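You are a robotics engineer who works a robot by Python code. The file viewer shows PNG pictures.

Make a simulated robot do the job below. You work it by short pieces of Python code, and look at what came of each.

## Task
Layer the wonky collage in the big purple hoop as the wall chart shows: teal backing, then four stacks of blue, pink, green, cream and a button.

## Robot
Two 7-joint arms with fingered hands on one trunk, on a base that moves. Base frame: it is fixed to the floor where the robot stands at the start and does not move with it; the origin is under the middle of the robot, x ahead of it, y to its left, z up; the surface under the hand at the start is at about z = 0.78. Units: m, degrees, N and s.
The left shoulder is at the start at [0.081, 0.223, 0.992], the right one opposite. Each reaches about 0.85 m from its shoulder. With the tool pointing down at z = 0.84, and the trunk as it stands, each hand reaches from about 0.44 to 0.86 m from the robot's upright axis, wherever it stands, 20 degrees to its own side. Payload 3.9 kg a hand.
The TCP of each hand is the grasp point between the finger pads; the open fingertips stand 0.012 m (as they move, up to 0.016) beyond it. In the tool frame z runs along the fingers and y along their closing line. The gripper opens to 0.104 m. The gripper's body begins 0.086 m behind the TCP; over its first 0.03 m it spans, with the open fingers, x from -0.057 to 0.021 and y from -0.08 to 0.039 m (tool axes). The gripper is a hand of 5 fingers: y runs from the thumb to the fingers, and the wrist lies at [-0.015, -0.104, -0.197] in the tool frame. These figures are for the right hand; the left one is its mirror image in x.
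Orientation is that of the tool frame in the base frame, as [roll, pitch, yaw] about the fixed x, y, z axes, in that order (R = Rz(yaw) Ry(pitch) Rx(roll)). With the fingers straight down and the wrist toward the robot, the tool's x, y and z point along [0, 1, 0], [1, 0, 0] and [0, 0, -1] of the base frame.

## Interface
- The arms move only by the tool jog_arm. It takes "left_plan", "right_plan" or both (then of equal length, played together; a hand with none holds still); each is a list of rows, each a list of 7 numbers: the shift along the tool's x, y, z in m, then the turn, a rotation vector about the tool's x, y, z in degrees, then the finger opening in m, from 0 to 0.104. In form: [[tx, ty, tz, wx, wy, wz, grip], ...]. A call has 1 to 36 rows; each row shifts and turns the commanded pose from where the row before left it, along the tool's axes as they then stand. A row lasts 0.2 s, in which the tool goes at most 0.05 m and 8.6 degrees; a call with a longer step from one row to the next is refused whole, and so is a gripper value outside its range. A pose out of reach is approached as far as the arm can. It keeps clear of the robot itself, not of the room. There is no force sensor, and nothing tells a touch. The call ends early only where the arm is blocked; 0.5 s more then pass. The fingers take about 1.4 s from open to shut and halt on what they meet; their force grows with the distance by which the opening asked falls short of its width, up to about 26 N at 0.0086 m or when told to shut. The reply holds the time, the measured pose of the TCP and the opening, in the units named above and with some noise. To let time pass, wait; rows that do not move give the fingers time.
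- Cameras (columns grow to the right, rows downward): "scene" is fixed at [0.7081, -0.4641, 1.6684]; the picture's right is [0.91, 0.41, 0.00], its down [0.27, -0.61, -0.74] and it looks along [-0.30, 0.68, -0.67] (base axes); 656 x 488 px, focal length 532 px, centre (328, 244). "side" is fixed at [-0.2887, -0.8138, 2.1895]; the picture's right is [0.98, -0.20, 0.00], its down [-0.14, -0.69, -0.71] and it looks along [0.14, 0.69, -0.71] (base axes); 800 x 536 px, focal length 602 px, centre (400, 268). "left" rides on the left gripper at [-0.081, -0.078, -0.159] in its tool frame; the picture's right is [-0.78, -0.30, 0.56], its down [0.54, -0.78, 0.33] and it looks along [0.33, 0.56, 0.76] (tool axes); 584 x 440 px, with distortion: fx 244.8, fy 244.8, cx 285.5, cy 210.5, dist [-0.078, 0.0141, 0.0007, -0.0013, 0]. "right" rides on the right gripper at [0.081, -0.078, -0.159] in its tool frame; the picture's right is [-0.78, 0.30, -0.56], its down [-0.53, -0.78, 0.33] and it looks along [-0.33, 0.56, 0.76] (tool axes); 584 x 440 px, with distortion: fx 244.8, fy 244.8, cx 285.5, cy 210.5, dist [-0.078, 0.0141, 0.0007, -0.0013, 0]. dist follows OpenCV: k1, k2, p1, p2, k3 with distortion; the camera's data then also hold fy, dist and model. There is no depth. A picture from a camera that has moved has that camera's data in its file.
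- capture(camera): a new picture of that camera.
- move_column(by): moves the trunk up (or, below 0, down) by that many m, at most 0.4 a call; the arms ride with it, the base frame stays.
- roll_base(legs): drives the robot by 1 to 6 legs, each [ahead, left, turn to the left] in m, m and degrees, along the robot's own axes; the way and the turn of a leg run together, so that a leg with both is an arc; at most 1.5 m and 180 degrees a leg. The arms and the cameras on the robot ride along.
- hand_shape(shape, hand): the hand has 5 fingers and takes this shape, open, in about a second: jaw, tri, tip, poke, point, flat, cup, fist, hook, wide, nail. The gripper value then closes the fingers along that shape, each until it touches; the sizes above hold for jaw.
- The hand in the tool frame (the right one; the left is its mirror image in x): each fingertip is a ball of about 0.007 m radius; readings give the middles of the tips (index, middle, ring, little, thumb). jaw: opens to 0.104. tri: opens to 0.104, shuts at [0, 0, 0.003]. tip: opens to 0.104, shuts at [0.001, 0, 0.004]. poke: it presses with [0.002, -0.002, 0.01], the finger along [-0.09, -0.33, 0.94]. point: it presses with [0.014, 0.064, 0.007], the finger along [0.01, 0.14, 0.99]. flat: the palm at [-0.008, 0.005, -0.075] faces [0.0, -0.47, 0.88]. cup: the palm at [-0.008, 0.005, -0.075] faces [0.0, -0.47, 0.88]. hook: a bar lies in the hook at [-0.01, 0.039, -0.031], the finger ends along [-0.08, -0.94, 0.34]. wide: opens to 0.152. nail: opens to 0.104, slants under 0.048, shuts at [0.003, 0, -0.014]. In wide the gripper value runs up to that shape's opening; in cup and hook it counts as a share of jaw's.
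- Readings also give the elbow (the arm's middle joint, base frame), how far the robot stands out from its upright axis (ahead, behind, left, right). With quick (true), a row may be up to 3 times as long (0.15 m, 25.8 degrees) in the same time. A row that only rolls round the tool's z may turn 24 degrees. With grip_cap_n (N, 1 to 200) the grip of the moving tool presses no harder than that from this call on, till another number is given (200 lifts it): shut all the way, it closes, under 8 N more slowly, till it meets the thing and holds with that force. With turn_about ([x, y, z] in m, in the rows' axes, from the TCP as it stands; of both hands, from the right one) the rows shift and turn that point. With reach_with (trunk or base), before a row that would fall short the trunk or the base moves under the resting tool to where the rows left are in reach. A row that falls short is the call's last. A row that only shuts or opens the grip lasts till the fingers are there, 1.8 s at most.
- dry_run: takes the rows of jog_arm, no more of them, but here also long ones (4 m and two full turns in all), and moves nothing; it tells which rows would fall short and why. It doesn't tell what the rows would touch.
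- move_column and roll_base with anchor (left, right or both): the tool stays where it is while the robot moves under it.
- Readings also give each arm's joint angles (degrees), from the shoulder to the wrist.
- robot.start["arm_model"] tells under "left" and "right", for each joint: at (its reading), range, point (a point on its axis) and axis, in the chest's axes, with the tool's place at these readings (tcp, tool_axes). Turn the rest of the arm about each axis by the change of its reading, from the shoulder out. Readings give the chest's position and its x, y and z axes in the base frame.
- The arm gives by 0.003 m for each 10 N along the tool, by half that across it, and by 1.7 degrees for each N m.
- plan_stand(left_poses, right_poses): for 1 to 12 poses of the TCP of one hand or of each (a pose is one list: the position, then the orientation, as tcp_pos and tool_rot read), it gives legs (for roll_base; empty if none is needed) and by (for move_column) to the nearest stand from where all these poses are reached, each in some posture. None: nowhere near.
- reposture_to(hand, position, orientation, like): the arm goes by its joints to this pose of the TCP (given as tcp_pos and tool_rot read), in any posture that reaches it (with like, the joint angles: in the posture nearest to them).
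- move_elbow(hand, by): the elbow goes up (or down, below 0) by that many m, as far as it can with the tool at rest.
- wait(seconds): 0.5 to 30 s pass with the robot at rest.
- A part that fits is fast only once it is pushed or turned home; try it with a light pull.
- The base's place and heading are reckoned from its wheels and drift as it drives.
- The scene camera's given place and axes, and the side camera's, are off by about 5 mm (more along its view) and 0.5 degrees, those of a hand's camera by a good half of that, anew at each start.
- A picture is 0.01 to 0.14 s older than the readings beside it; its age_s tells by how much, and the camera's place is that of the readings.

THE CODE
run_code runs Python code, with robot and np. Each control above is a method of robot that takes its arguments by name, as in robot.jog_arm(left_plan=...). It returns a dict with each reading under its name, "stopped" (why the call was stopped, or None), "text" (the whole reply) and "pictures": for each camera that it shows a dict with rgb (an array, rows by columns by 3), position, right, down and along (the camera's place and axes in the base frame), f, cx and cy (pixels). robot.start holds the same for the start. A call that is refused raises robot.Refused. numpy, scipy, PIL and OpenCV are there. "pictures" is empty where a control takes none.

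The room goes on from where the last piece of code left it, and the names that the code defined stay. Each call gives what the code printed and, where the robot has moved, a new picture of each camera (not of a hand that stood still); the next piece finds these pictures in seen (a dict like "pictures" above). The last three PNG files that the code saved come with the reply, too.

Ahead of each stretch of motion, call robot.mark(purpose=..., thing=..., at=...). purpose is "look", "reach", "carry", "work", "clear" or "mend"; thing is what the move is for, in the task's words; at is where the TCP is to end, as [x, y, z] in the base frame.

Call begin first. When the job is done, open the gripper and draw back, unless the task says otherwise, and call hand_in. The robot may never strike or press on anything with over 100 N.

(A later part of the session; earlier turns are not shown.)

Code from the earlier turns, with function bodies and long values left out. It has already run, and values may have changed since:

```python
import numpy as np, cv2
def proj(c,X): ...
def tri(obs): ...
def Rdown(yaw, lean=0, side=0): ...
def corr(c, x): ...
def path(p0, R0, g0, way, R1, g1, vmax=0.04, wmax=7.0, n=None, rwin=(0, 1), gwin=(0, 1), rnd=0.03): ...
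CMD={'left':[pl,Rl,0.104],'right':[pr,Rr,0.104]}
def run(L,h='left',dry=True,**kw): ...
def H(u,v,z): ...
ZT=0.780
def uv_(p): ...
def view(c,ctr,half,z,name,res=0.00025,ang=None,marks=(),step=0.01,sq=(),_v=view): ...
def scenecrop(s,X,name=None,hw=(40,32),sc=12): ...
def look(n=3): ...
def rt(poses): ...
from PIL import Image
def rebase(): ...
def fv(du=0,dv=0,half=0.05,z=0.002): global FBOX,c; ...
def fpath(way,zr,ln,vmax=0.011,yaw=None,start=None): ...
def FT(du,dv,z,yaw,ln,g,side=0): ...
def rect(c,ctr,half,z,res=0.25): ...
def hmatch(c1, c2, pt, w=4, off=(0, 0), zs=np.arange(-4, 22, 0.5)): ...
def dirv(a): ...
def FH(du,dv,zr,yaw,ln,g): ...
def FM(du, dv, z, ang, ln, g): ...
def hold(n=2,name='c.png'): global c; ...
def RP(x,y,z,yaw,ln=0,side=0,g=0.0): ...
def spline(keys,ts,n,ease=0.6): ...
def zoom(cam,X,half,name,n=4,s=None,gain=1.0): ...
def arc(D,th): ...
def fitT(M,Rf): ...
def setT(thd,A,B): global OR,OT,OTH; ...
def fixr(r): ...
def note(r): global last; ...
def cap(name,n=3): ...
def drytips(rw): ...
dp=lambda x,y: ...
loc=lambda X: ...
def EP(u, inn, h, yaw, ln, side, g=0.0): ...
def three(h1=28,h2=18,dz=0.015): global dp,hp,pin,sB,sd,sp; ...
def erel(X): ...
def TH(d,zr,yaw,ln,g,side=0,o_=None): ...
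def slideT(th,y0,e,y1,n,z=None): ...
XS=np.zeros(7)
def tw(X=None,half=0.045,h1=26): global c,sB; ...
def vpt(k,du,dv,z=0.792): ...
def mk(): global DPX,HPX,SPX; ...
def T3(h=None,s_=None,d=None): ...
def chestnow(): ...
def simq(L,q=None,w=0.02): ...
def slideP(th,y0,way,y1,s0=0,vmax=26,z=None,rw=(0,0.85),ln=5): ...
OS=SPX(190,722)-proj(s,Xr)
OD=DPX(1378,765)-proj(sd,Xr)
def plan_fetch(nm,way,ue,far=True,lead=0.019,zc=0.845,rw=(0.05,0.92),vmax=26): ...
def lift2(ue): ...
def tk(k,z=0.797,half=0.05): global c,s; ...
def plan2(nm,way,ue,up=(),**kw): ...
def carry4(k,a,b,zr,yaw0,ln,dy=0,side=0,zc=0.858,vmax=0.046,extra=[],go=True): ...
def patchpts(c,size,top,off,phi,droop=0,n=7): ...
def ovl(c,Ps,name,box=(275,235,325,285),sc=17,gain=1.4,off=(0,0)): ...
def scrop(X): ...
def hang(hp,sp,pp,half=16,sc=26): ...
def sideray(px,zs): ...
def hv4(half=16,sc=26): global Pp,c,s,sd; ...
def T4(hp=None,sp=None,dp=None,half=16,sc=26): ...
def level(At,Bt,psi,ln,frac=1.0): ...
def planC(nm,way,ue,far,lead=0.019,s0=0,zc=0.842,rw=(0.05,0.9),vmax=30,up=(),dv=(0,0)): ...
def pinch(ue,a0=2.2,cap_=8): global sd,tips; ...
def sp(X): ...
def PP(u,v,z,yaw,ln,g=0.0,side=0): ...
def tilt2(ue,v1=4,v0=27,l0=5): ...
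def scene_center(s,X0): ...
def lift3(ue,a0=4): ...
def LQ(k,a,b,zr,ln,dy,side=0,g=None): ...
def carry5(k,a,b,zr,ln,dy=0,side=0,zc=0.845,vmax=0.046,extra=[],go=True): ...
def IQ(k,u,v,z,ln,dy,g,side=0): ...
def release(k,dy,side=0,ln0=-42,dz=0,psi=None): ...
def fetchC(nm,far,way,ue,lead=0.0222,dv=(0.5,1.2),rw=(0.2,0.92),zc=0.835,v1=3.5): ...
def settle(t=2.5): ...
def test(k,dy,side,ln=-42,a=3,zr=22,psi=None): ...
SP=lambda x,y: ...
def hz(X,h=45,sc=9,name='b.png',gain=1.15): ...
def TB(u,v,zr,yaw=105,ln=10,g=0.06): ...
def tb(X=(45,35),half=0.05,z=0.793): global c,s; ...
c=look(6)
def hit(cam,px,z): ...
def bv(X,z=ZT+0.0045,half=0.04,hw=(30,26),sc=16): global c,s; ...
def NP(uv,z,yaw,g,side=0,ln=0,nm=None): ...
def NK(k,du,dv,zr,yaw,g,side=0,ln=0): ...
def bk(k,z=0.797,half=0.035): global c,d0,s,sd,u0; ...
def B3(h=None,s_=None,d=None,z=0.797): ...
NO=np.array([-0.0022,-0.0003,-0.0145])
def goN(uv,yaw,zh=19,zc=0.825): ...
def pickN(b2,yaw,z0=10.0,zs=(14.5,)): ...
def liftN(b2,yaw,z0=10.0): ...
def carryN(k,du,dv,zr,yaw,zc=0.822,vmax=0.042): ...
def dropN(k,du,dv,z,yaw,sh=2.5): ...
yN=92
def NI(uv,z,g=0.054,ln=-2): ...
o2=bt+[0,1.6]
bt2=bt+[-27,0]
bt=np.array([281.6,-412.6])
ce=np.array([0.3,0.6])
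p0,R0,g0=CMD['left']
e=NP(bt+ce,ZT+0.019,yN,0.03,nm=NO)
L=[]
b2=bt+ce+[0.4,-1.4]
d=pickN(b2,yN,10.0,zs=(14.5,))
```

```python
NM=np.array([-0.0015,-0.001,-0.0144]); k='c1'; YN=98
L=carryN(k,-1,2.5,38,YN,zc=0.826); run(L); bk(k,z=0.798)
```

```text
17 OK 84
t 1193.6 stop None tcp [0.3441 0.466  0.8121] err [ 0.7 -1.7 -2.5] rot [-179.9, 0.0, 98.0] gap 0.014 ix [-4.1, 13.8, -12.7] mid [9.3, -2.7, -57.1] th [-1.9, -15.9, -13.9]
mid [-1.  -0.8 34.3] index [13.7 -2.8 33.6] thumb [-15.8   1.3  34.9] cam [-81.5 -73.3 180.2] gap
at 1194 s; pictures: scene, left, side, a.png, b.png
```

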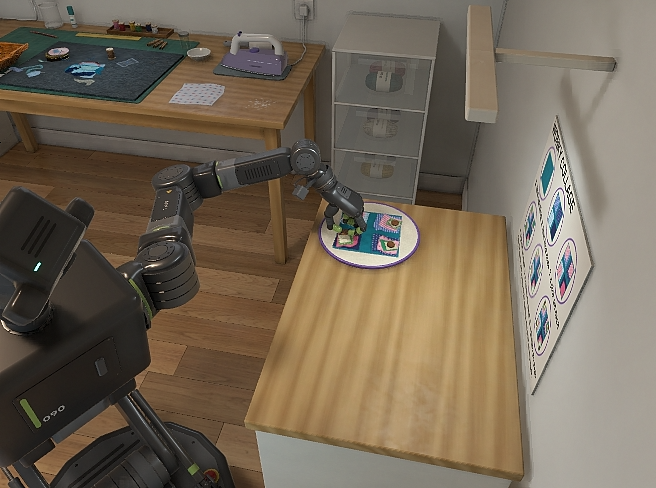

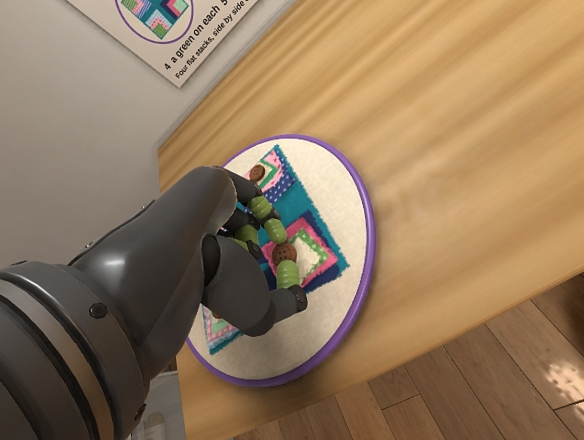

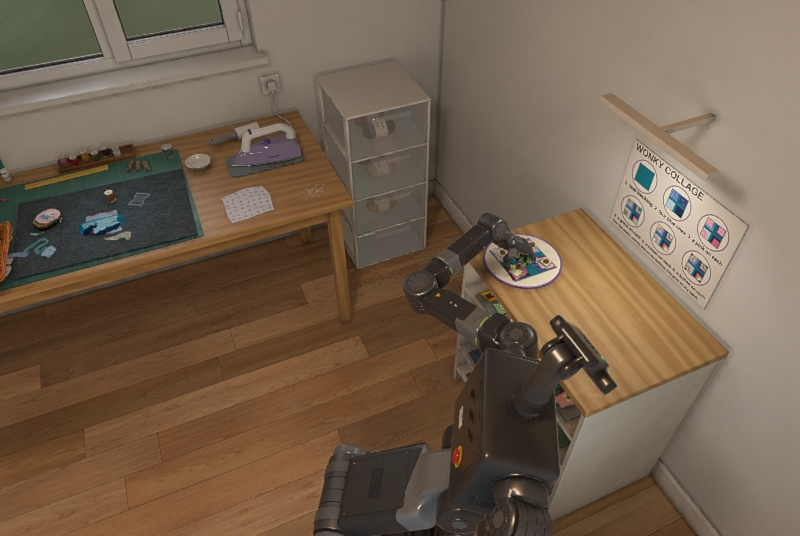

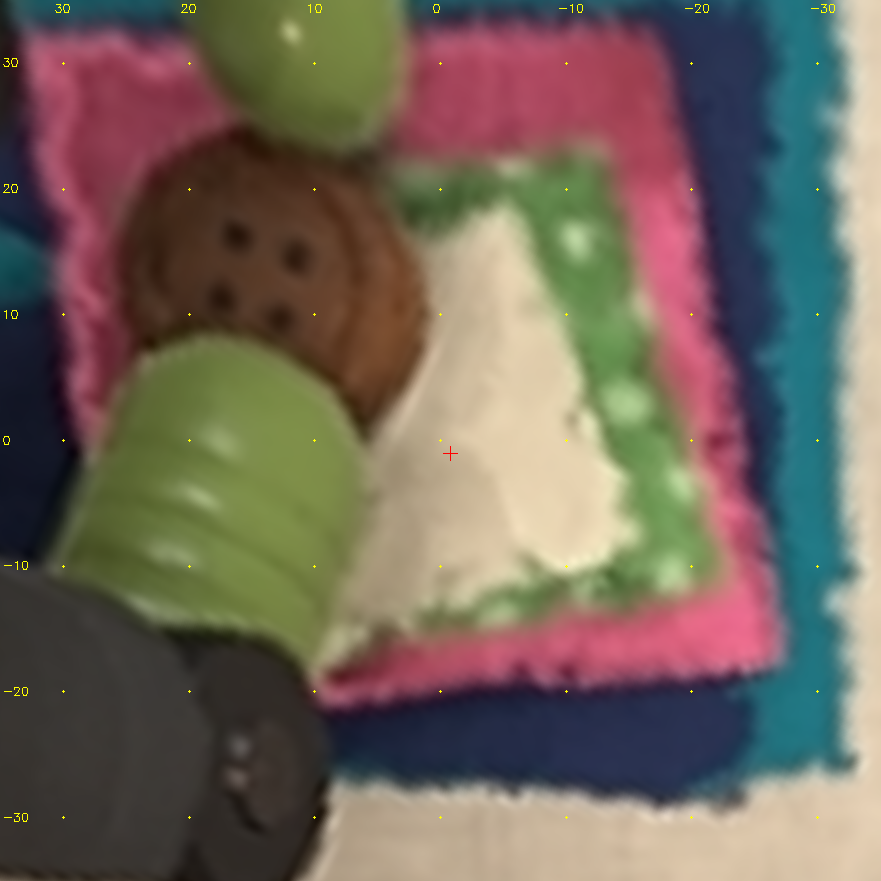

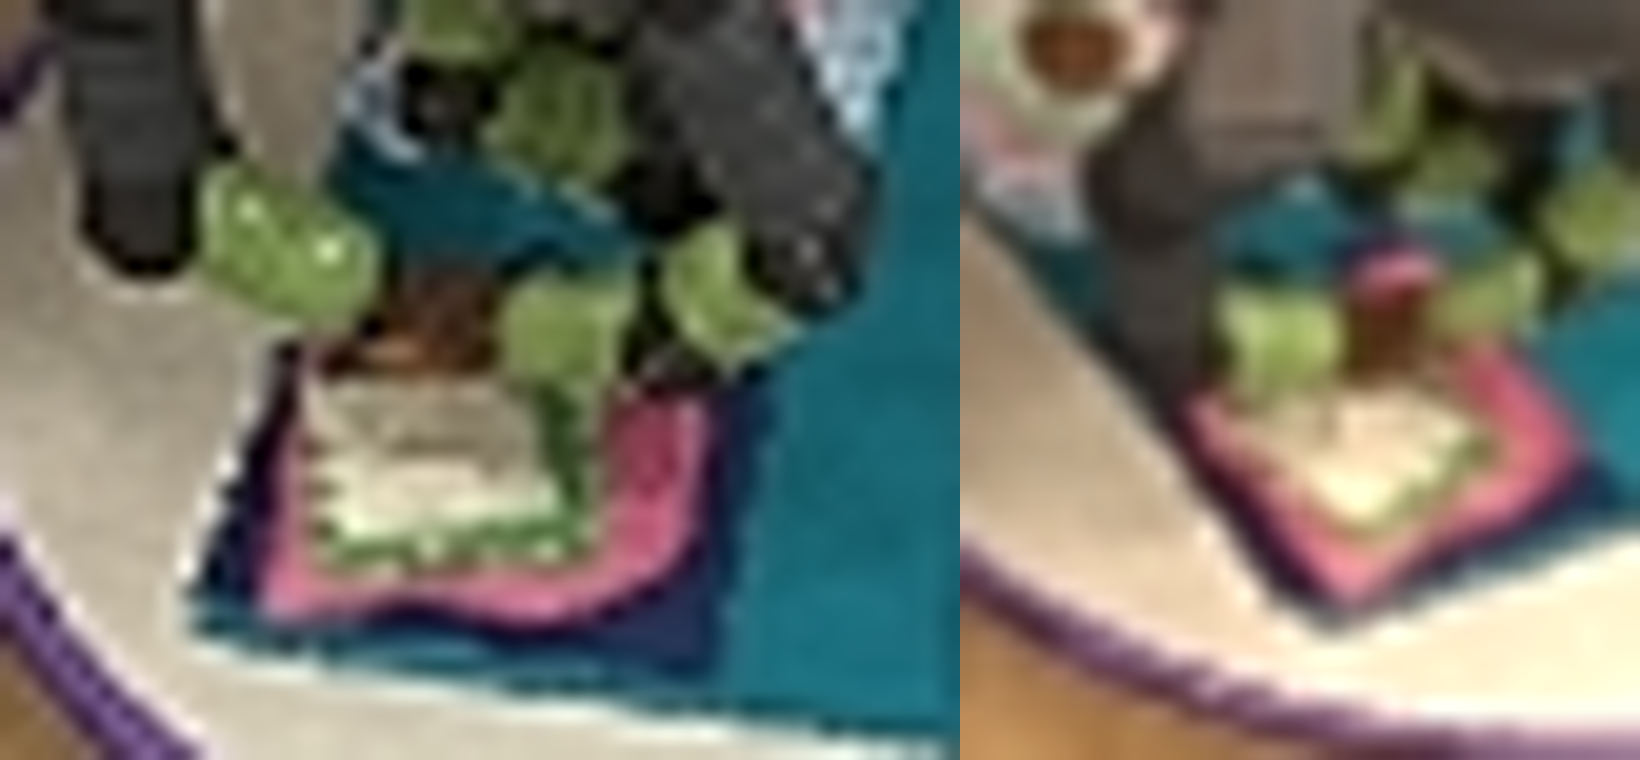

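```python
z=0.798
print('nr',B3((-8.5,-15.5),(338,540),(1365,522),z)); print('fr',B3((18.5,-6),(558,512),(1470,432),z)); print('nl',B3((-18,10),(300,385),None,z))
print('backing nr',B3((-26,-32.5),(188,628),(1330,632),z)); print('pink nr',B3((-17.5,-27),(262,612),(1345,600),z)); print('pink fr',B3((33,-17),(690,545),(1585,455),z))
print('button',B3((13,14.3),(440,305),(1390,315),z))
```

```text
nr ([-8.2, -15.4, 4.7], [[1.1, 0.3], [0.4, -0.4], [-0.0, 0.1]])
fr ([17.4, -6.3, 6.6], [[1.0, 0.9], [0.3, -0.5], [0.2, 0.2]])
nl ([-18.4, 9.7, 6.4], [[0.9, 0.4], [0.2, -0.2]])
backing nr ([-24.1, -31.5, 0.8], [[0.6, -0.3], [0.2, -0.3], [-0.1, 0.1]])
pink nr ([-16.0, -25.2, -0.7], [[1.0, 1.3], [0.3, -0.2], [0.2, 0.0]])
pink fr ([33.1, -16.0, 7.6], [[-1.3, 0.3], [-0.7, 1.0], [0.2, -0.6]])
button ([0.7, 1.3, 31.4], [[0.3, -1.6], [0.4, -0.6], [-0.4, 0.5]])
at 1194 s; pictures: none, as the robot has not moved
```

```python
du,dv=-1,2.2
run([NK(k,du,dv,z,YN,0.0) for z in (29,21.5,17.8)]); bk(k,z=0.798)
```

```text
t 1194.6 stop None tcp [0.3444 0.4641 0.792 ] err [ 0.9 -3.3 -2.4] rot [-179.9, 0.0, 98.0] gap 0.014 ix [-4.1, 13.8, -12.7] mid [9.3, -2.7, -57.1] th [-1.9, -15.9, -13.9]
mid [-0.5 -2.4 14.4] index [14.3 -4.5 13.7] thumb [-15.2  -0.3  15. ] cam [-81.1 -74.8 160.2] gap
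at 1195 s; pictures: scene, left, side, a.png, b.png
```

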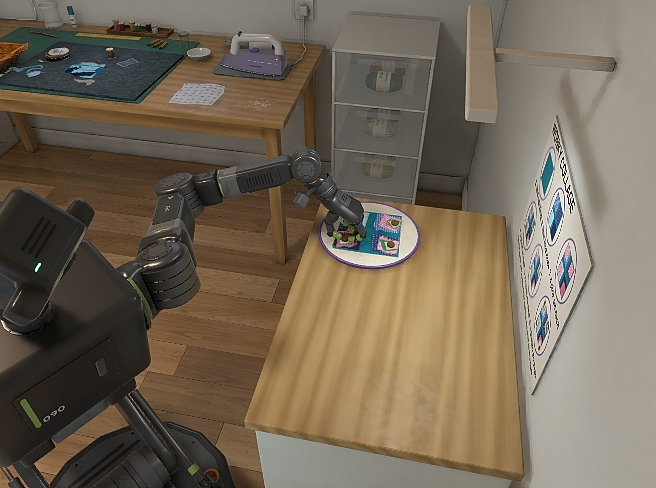

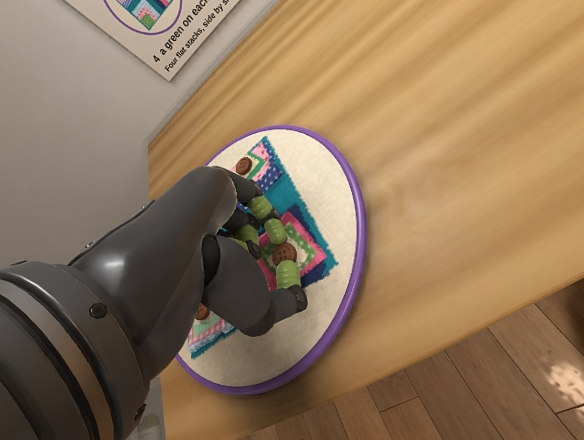

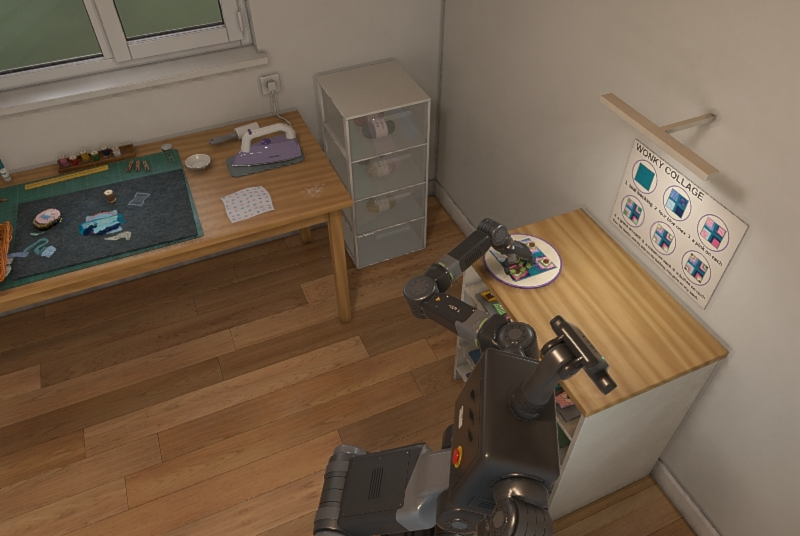

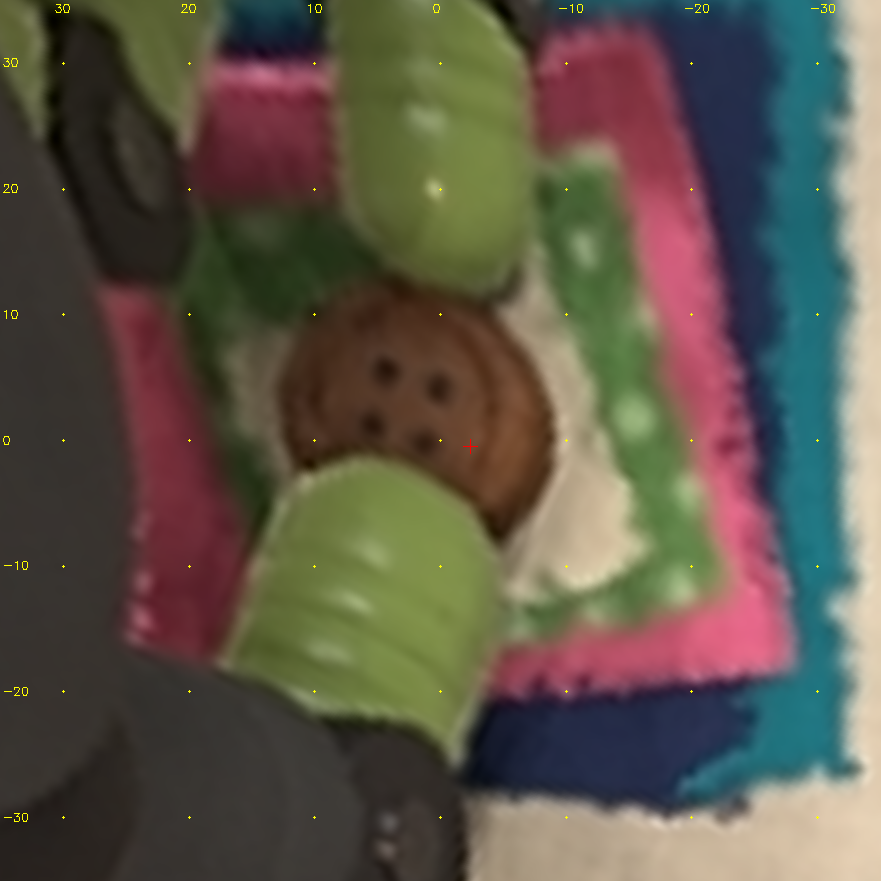

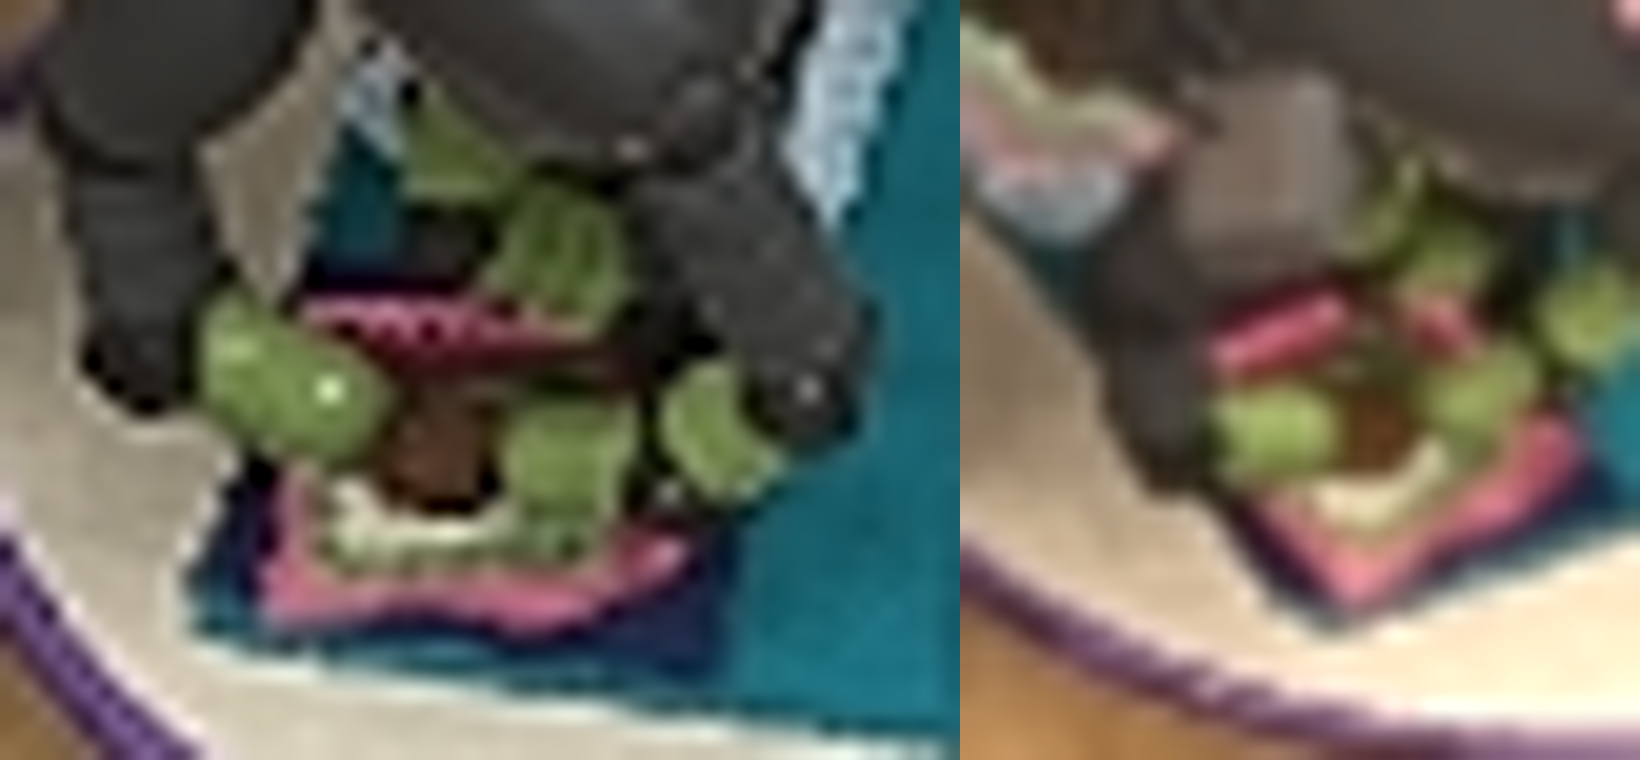

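```python
L=[NK(k,du,dv,20.3,YN,0.0),NK(k,du,dv,20.6,YN,0.021),NK(k,du,dv,23,YN,0.0215),NK(k,du,dv,30,YN,0.026),NK(k,du,dv,40,YN,0.029),NK(k,du+2,dv+3,54,YN,0.032)]
robot.mark(purpose='clear',thing='button on the first stack',at=[float(x) for x in L[-1][0]])
run(L); bk(k,z=0.798)
```

```text
t 1196.7 stop None tcp [0.3464 0.4699 0.8292] err [ 1.6 -0.8 -1.4] rot [-179.9, 0.0, 98.0] gap 0.0312 ix [-1.3, 22.7, -12.6] mid [9.1, -4.1, -47.1] th [-1.1, -23.6, -15.1]
mid [ 2.8  3.6 52.2] index [25.9  2.  50.9] thumb [-20.3   5.3  53.5] cam [-78.7 -70.6 197.5] gap
at 1197 s; pictures: scene, left, side, a.png, b.png
```

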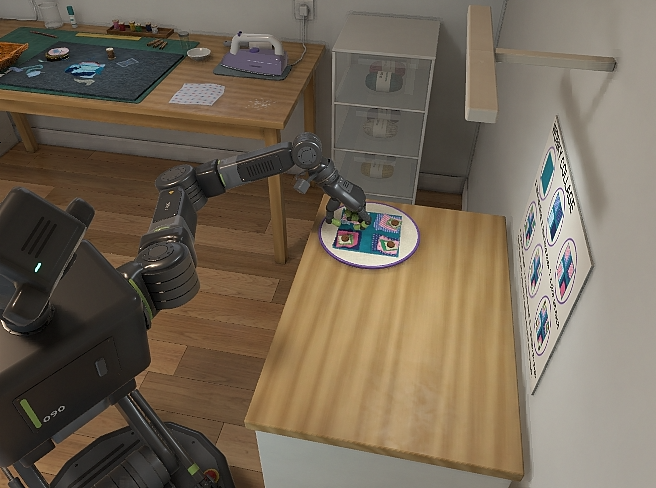

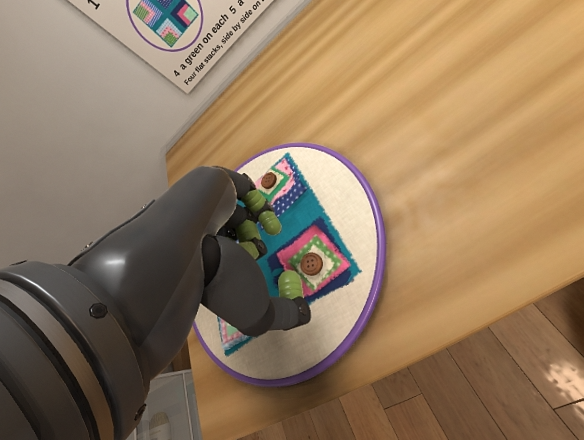

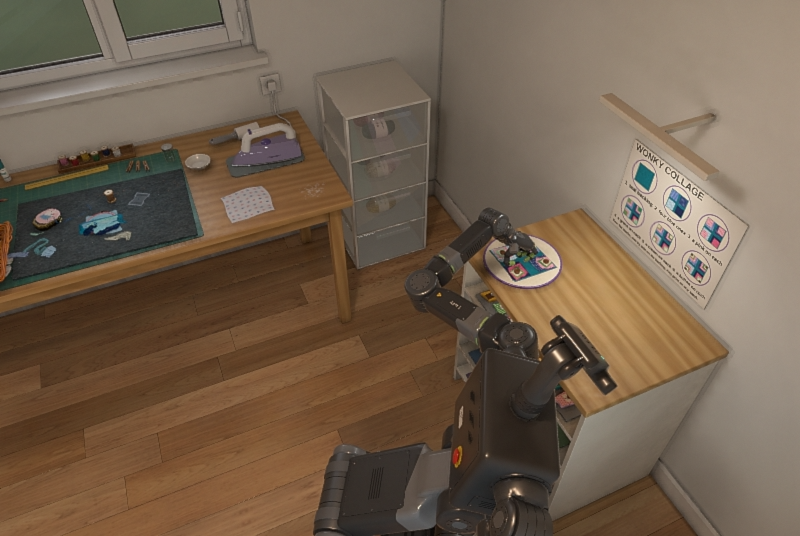

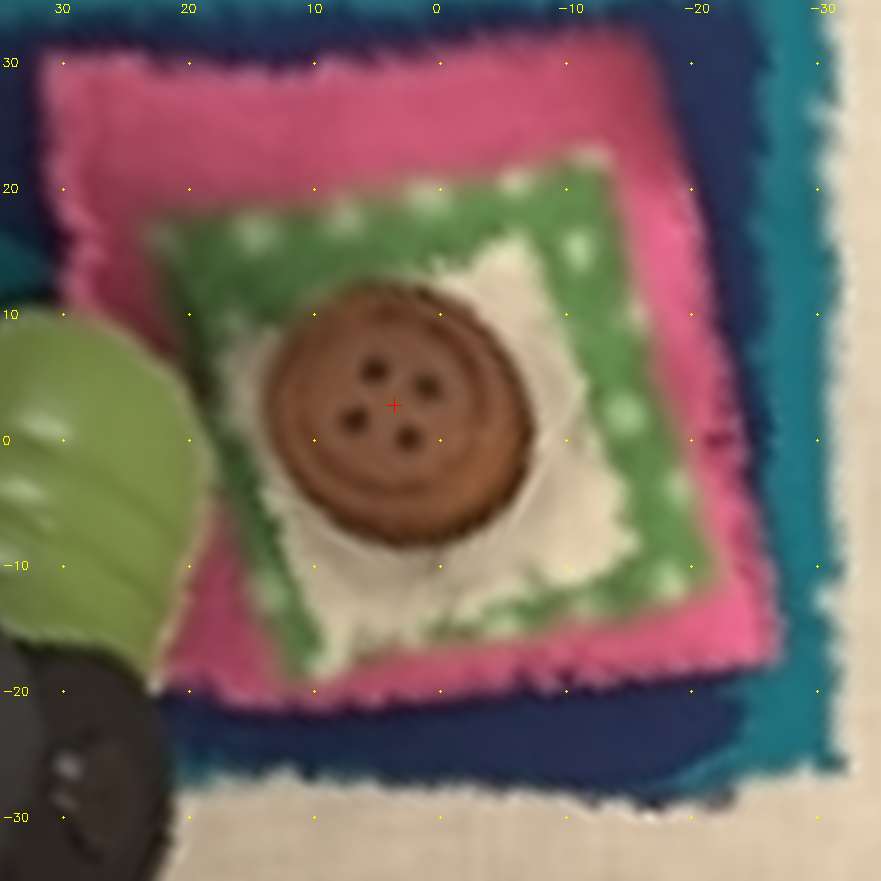

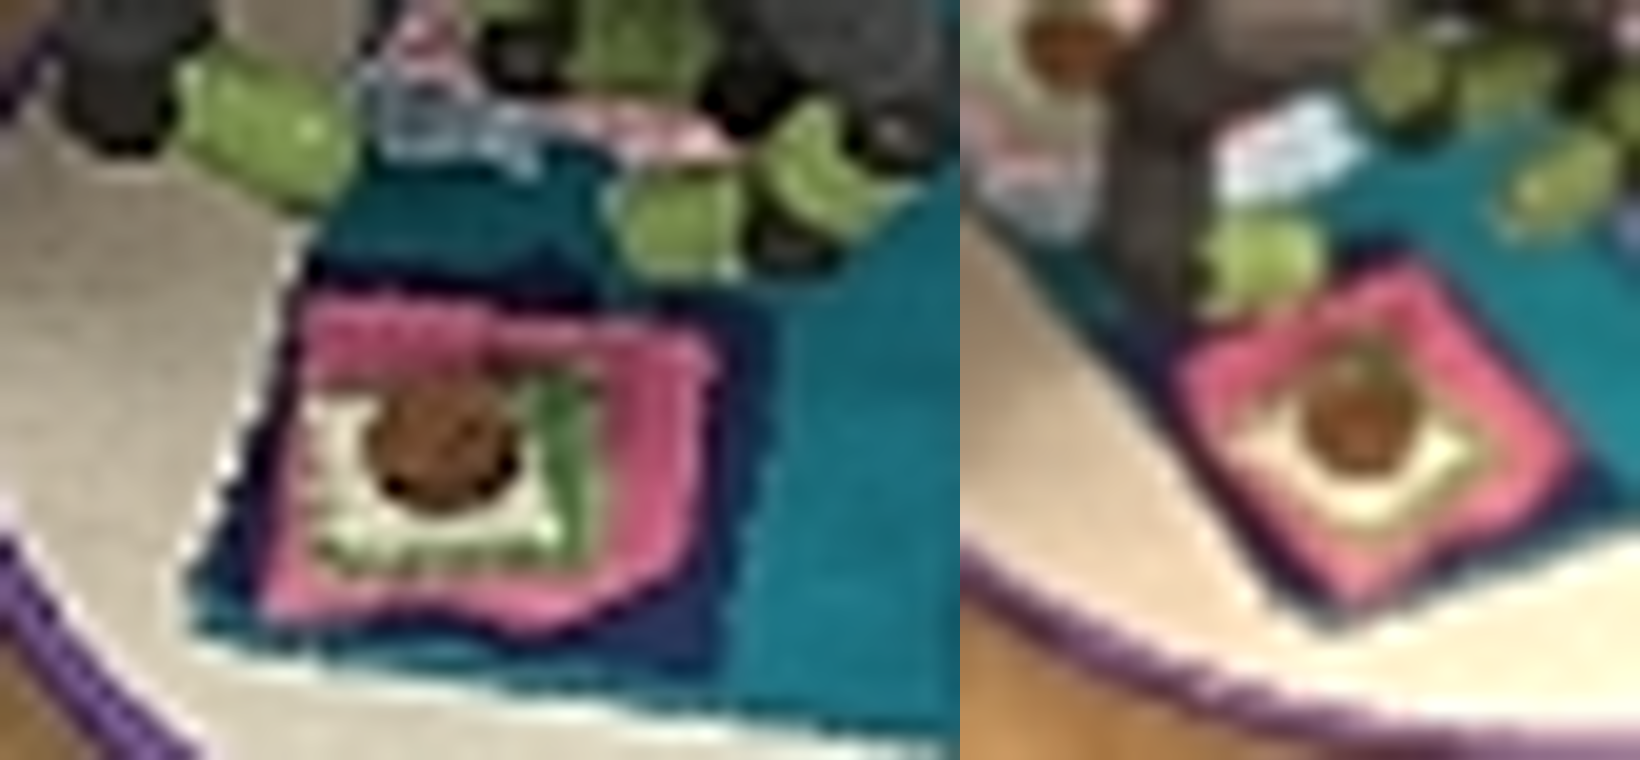

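```python
p0,R0,g0=CMD['left']; R1=Rdown(116,-18); e=np.array(H(-0.03,0.098,0.885))
L=path(p0,R0,g0,[p0+0.25*(e-p0)+[0,0,0.025],e],R1,0.09,vmax=0.04,gwin=(0.25,1))
print(len(L),rt(L),min(x[2][0] for x in simq(L)))
robot.mark(purpose='clear',thing='finished collage',at=[float(x) for x in e])
run(L)
c=look(12); cTop=c; print(uv_(c['position']),c['position'][2])
view(c,np.array(H(0,0,0.795)),0.115,0.795,'a.png',res=0.115/620)
s=cap('scene',12); scenecrop(s,np.array(H(0,0,0.795)),'b.png',hw=(54,38),sc=12)
sd=cap('side',12); q=proj(sd,np.array(H(0,0,0.795))).astype(int); Image.fromarray(cv2.resize(np.clip(sd['rgb'][q[1]-32:q[1]+32,q[0]-44:q[0]+44]*1.2,0,255).astype(np.uint8),None,fx=13,fy=13,interpolation=cv2.INTER_CUBIC)).save('c.png')
```

```text
6 OK 97
t 1198.4 stop None tcp [0.3383 0.6116 0.8827] err [ 1.3 -2.2 -2.3] rot [-162.1, 0.1, 116.0] gap 0.0892 ix [-0.1, 50.2, 5.2] mid [9.1, -4.1, -47.1] th [-0.1, -50.8, 2.8]
[-33.   12.2] 1.058075705340893
at 1198 s; pictures: scene, left, side, a.png, b.png, c.png
```

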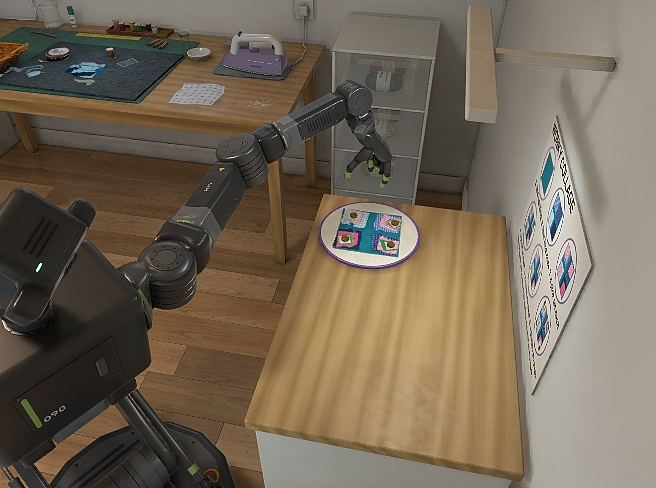

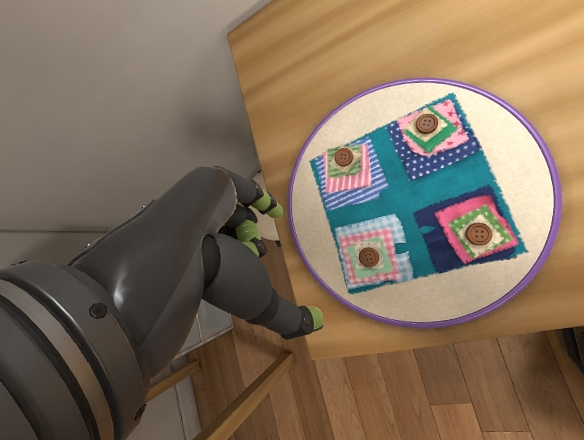

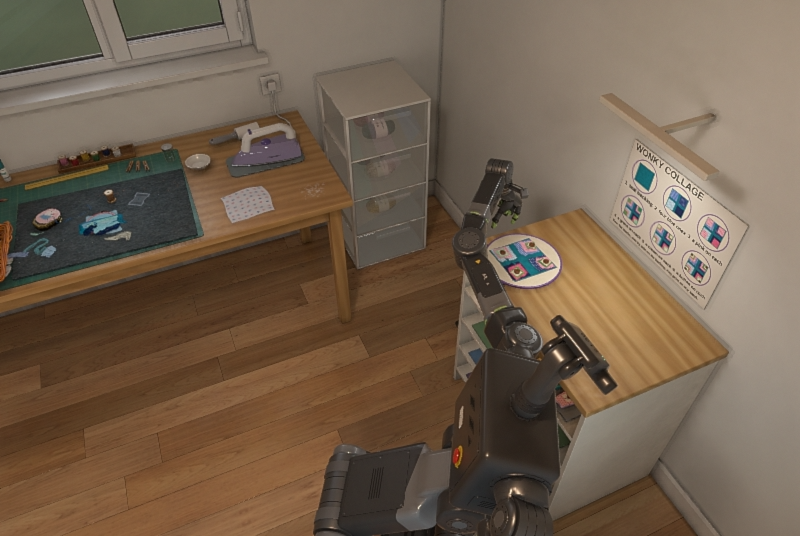

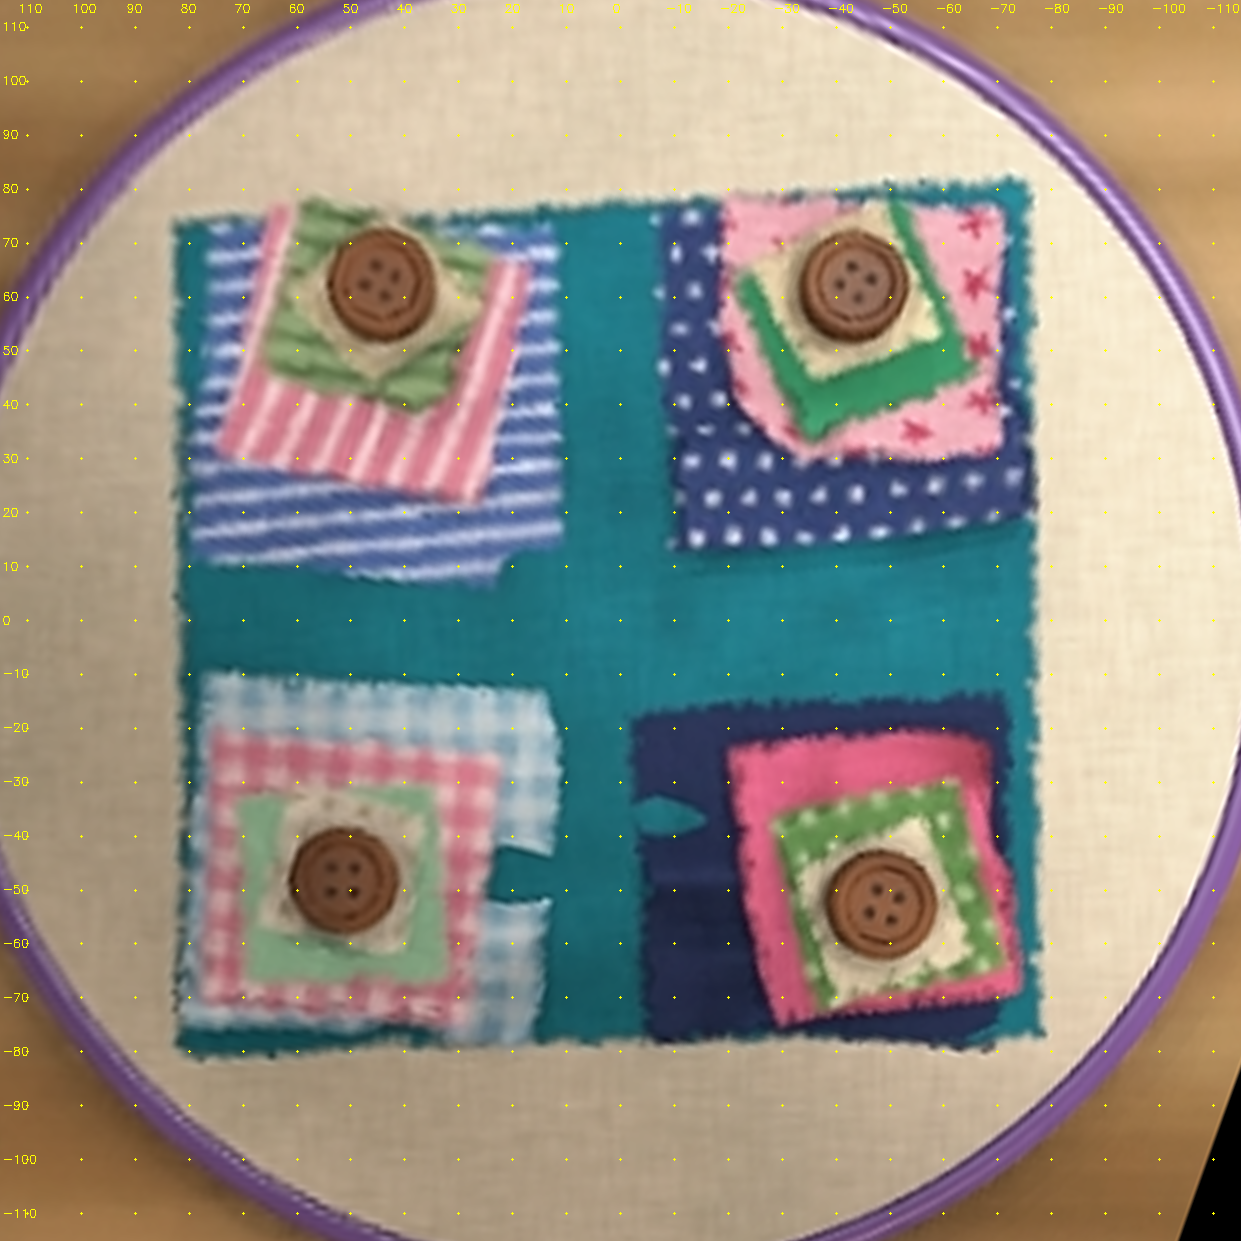

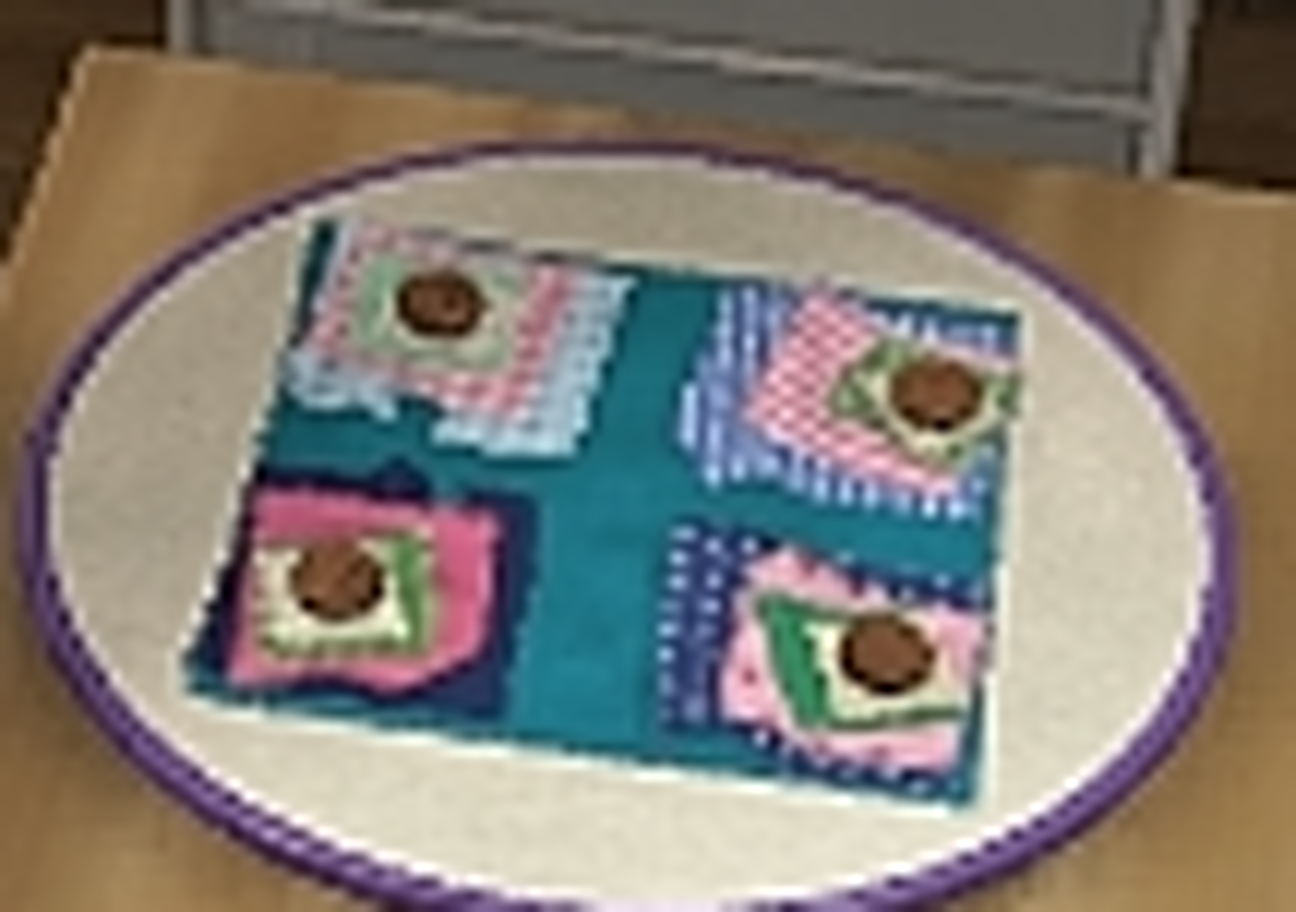

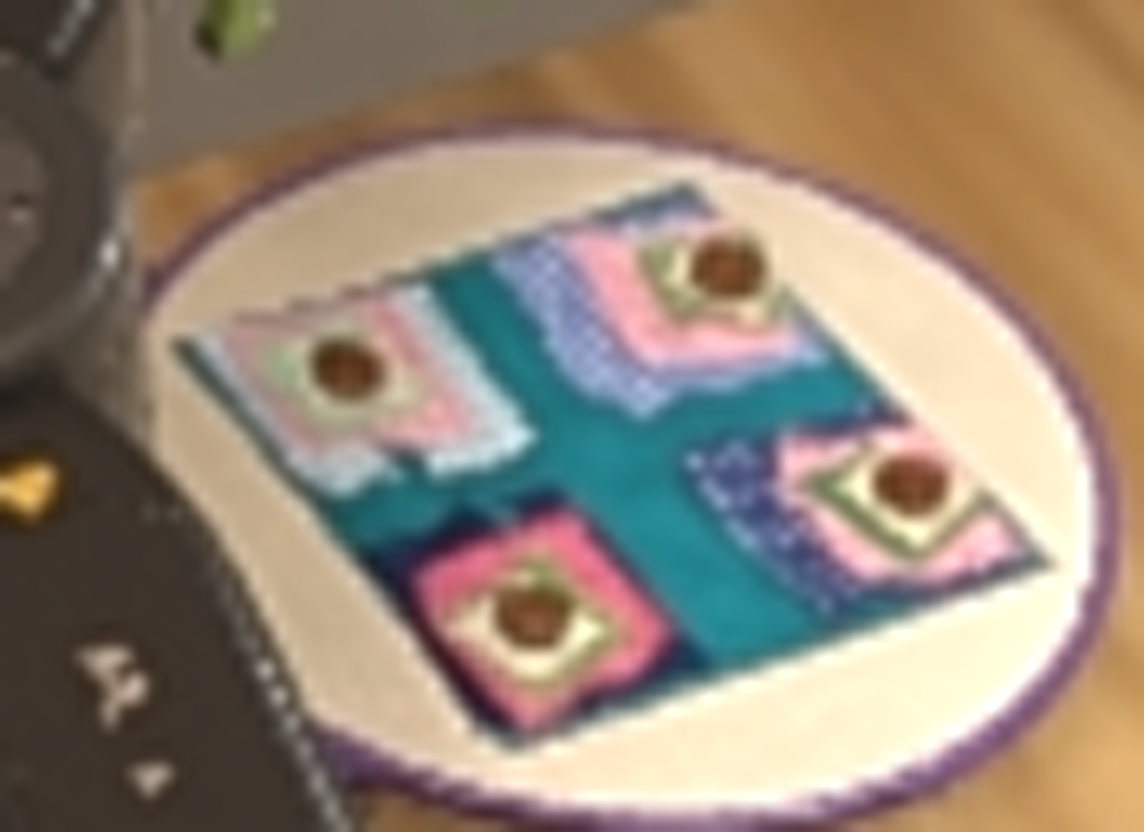

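```python
u0=proj(corr(s,XS),np.array(H(0,0,0.795))).round().astype(int)-[54,38]; d0=q-[44,32]
def F3(nm,h,s_=None,d=None):
    ob=[(c,proj(c,np.array(H(h[0]/1000,h[1]/1000,0.795))))]
    if s_: ob.append((s,u0+(np.array(s_)+0.5)/12-0.5-OS))
    if d: ob.append((sd,d0+(np.array(d)+0.5)/13-0.5-OD))
    X,e=tri(ob); print(nm,uv_(X),round((X[2]-0.791)*1000,1),[v.tolist() for v in e])
F3('backing nl',(-81,83),(315,218),(172,342)); F3('backing nr',(-77,-78),(182,692),(510,750)); F3('backing fr',(82,-75),(975,808),(1052,565)); F3('backing fl',(75,83),(1022,313),(690,182))
F3('button1',(-52.5,-48.3),(337,574),(535,610)); F3('button2',(-48,51.3),(440,298),(348,366)); F3('button3',(62.5,44.3),(935,390),(728,265)); F3('button4',(62.3,-43.3),(888,648),(912,482))
F3('p4 cut a',(41,-21),(792,546),(778,435)); F3('p4 cut b',(30,-33),(748,578),(778,480)); F3('g4 nl',(33,-35),(755,592),(808,485))
F3('p1 fr',(-22,-68),(495,640),(675,632)); F3('p1 fl',(-23,-20),(498,515),(568,508)); F3('p1 nl',(-75,-29),(255,490),(410,575))
F3('p3 nr',(21,26.5),(742,420),(648,365)); F3('b4 nl',(13,-10),(668,530),(688,455)); F3('b4 nr',(19,-76),(655,730),(825,610))
a=look(6)['rgb'].astype(float); import time; time.sleep(3); r=note(robot.wait(seconds=3)); b=look(6)['rgb'].astype(float)
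print('change',np.abs(cv2.GaussianBlur(a-b,(0,0),1.2))[90:300,305:535].max())
Image.fromarray(cv2.resize(np.clip(c['rgb'][85:300,300:535]*1.1,0,255).astype(np.uint8),None,fx=5,fy=5,interpolation=cv2.INTER_LANCZOS4)).save('a.png')
```

```text
backing nl [-82.2  84.2] -3.8 [[0.7, -0.4], [0.4, -0.4], [-0.3, 0.2]]
backing nr [-77.9 -80.5] -1.4 [[0.8, -0.2], [0.4, -0.3], [-0.3, 0.3]]
backing fr [ 84.4 -77.2] -3.4 [[0.1, 0.8], [0.3, -0.5], [0.2, 0.3]]
backing fl [76.8 84.8] -4.1 [[0.6, 1.1], [0.5, -0.5], [0.1, 0.2]]
button1 [-52.3 -47.8] 7.6 [[0.5, 0.0], [0.3, -0.2], [-0.1, 0.2]]
button2 [-48.4  51.2] 4.0 [[0.2, 0.4], [0.3, -0.2], [-0.0, 0.2]]
button3 [61.6 44.1] 4.6 [[0.3, 0.5], [0.5, -0.7], [0.1, 0.5]]
button4 [ 61.8 -43.3] 4.9 [[0.2, 0.1], [0.3, -0.2], [-0.0, 0.2]]
p4 cut a [ 38.2 -19.6] 9.0 [[-0.2, 1.6], [0.2, -0.5], [0.5, 0.3]]
p4 cut b [ 29.6 -31.8] 7.8 [[-0.7, -0.3], [-0.3, -0.1], [0.2, 0.1]]
g4 nl [ 33.2 -35.4] 7.7 [[0.7, -1.5], [0.3, -0.1], [-0.6, 0.2]]
p1 fr [-20.5 -65.7] 7.8 [[-2.1, -1.3], [-1.5, 0.7], [0.4, -0.6]]
p1 fl [-23.8 -19.2] 5.7 [[-0.4, 0.9], [0.2, -0.5], [0.3, 0.4]]
p1 nl [-74.7 -27.4] 9.5 [[-0.7, 0.9], [-0.0, -0.3], [0.4, 0.3]]
p3 nr [22.5 24.8] 2.5 [[1.3, -1.6], [0.4, 0.1], [-0.8, -0.1]]
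b4 nl [ 13.3 -11.4] 2.7 [[1.3, -0.5], [1.0, -0.7], [-0.6, 0.5]]
b4 nr [ 18.1 -75.3] 3.8 [[-0.6, 1.2], [0.1, -0.7], [0.5, 0.5]]
change 54.523755305970404
at 1201 s; pictures: scene, left, side, a.png
```

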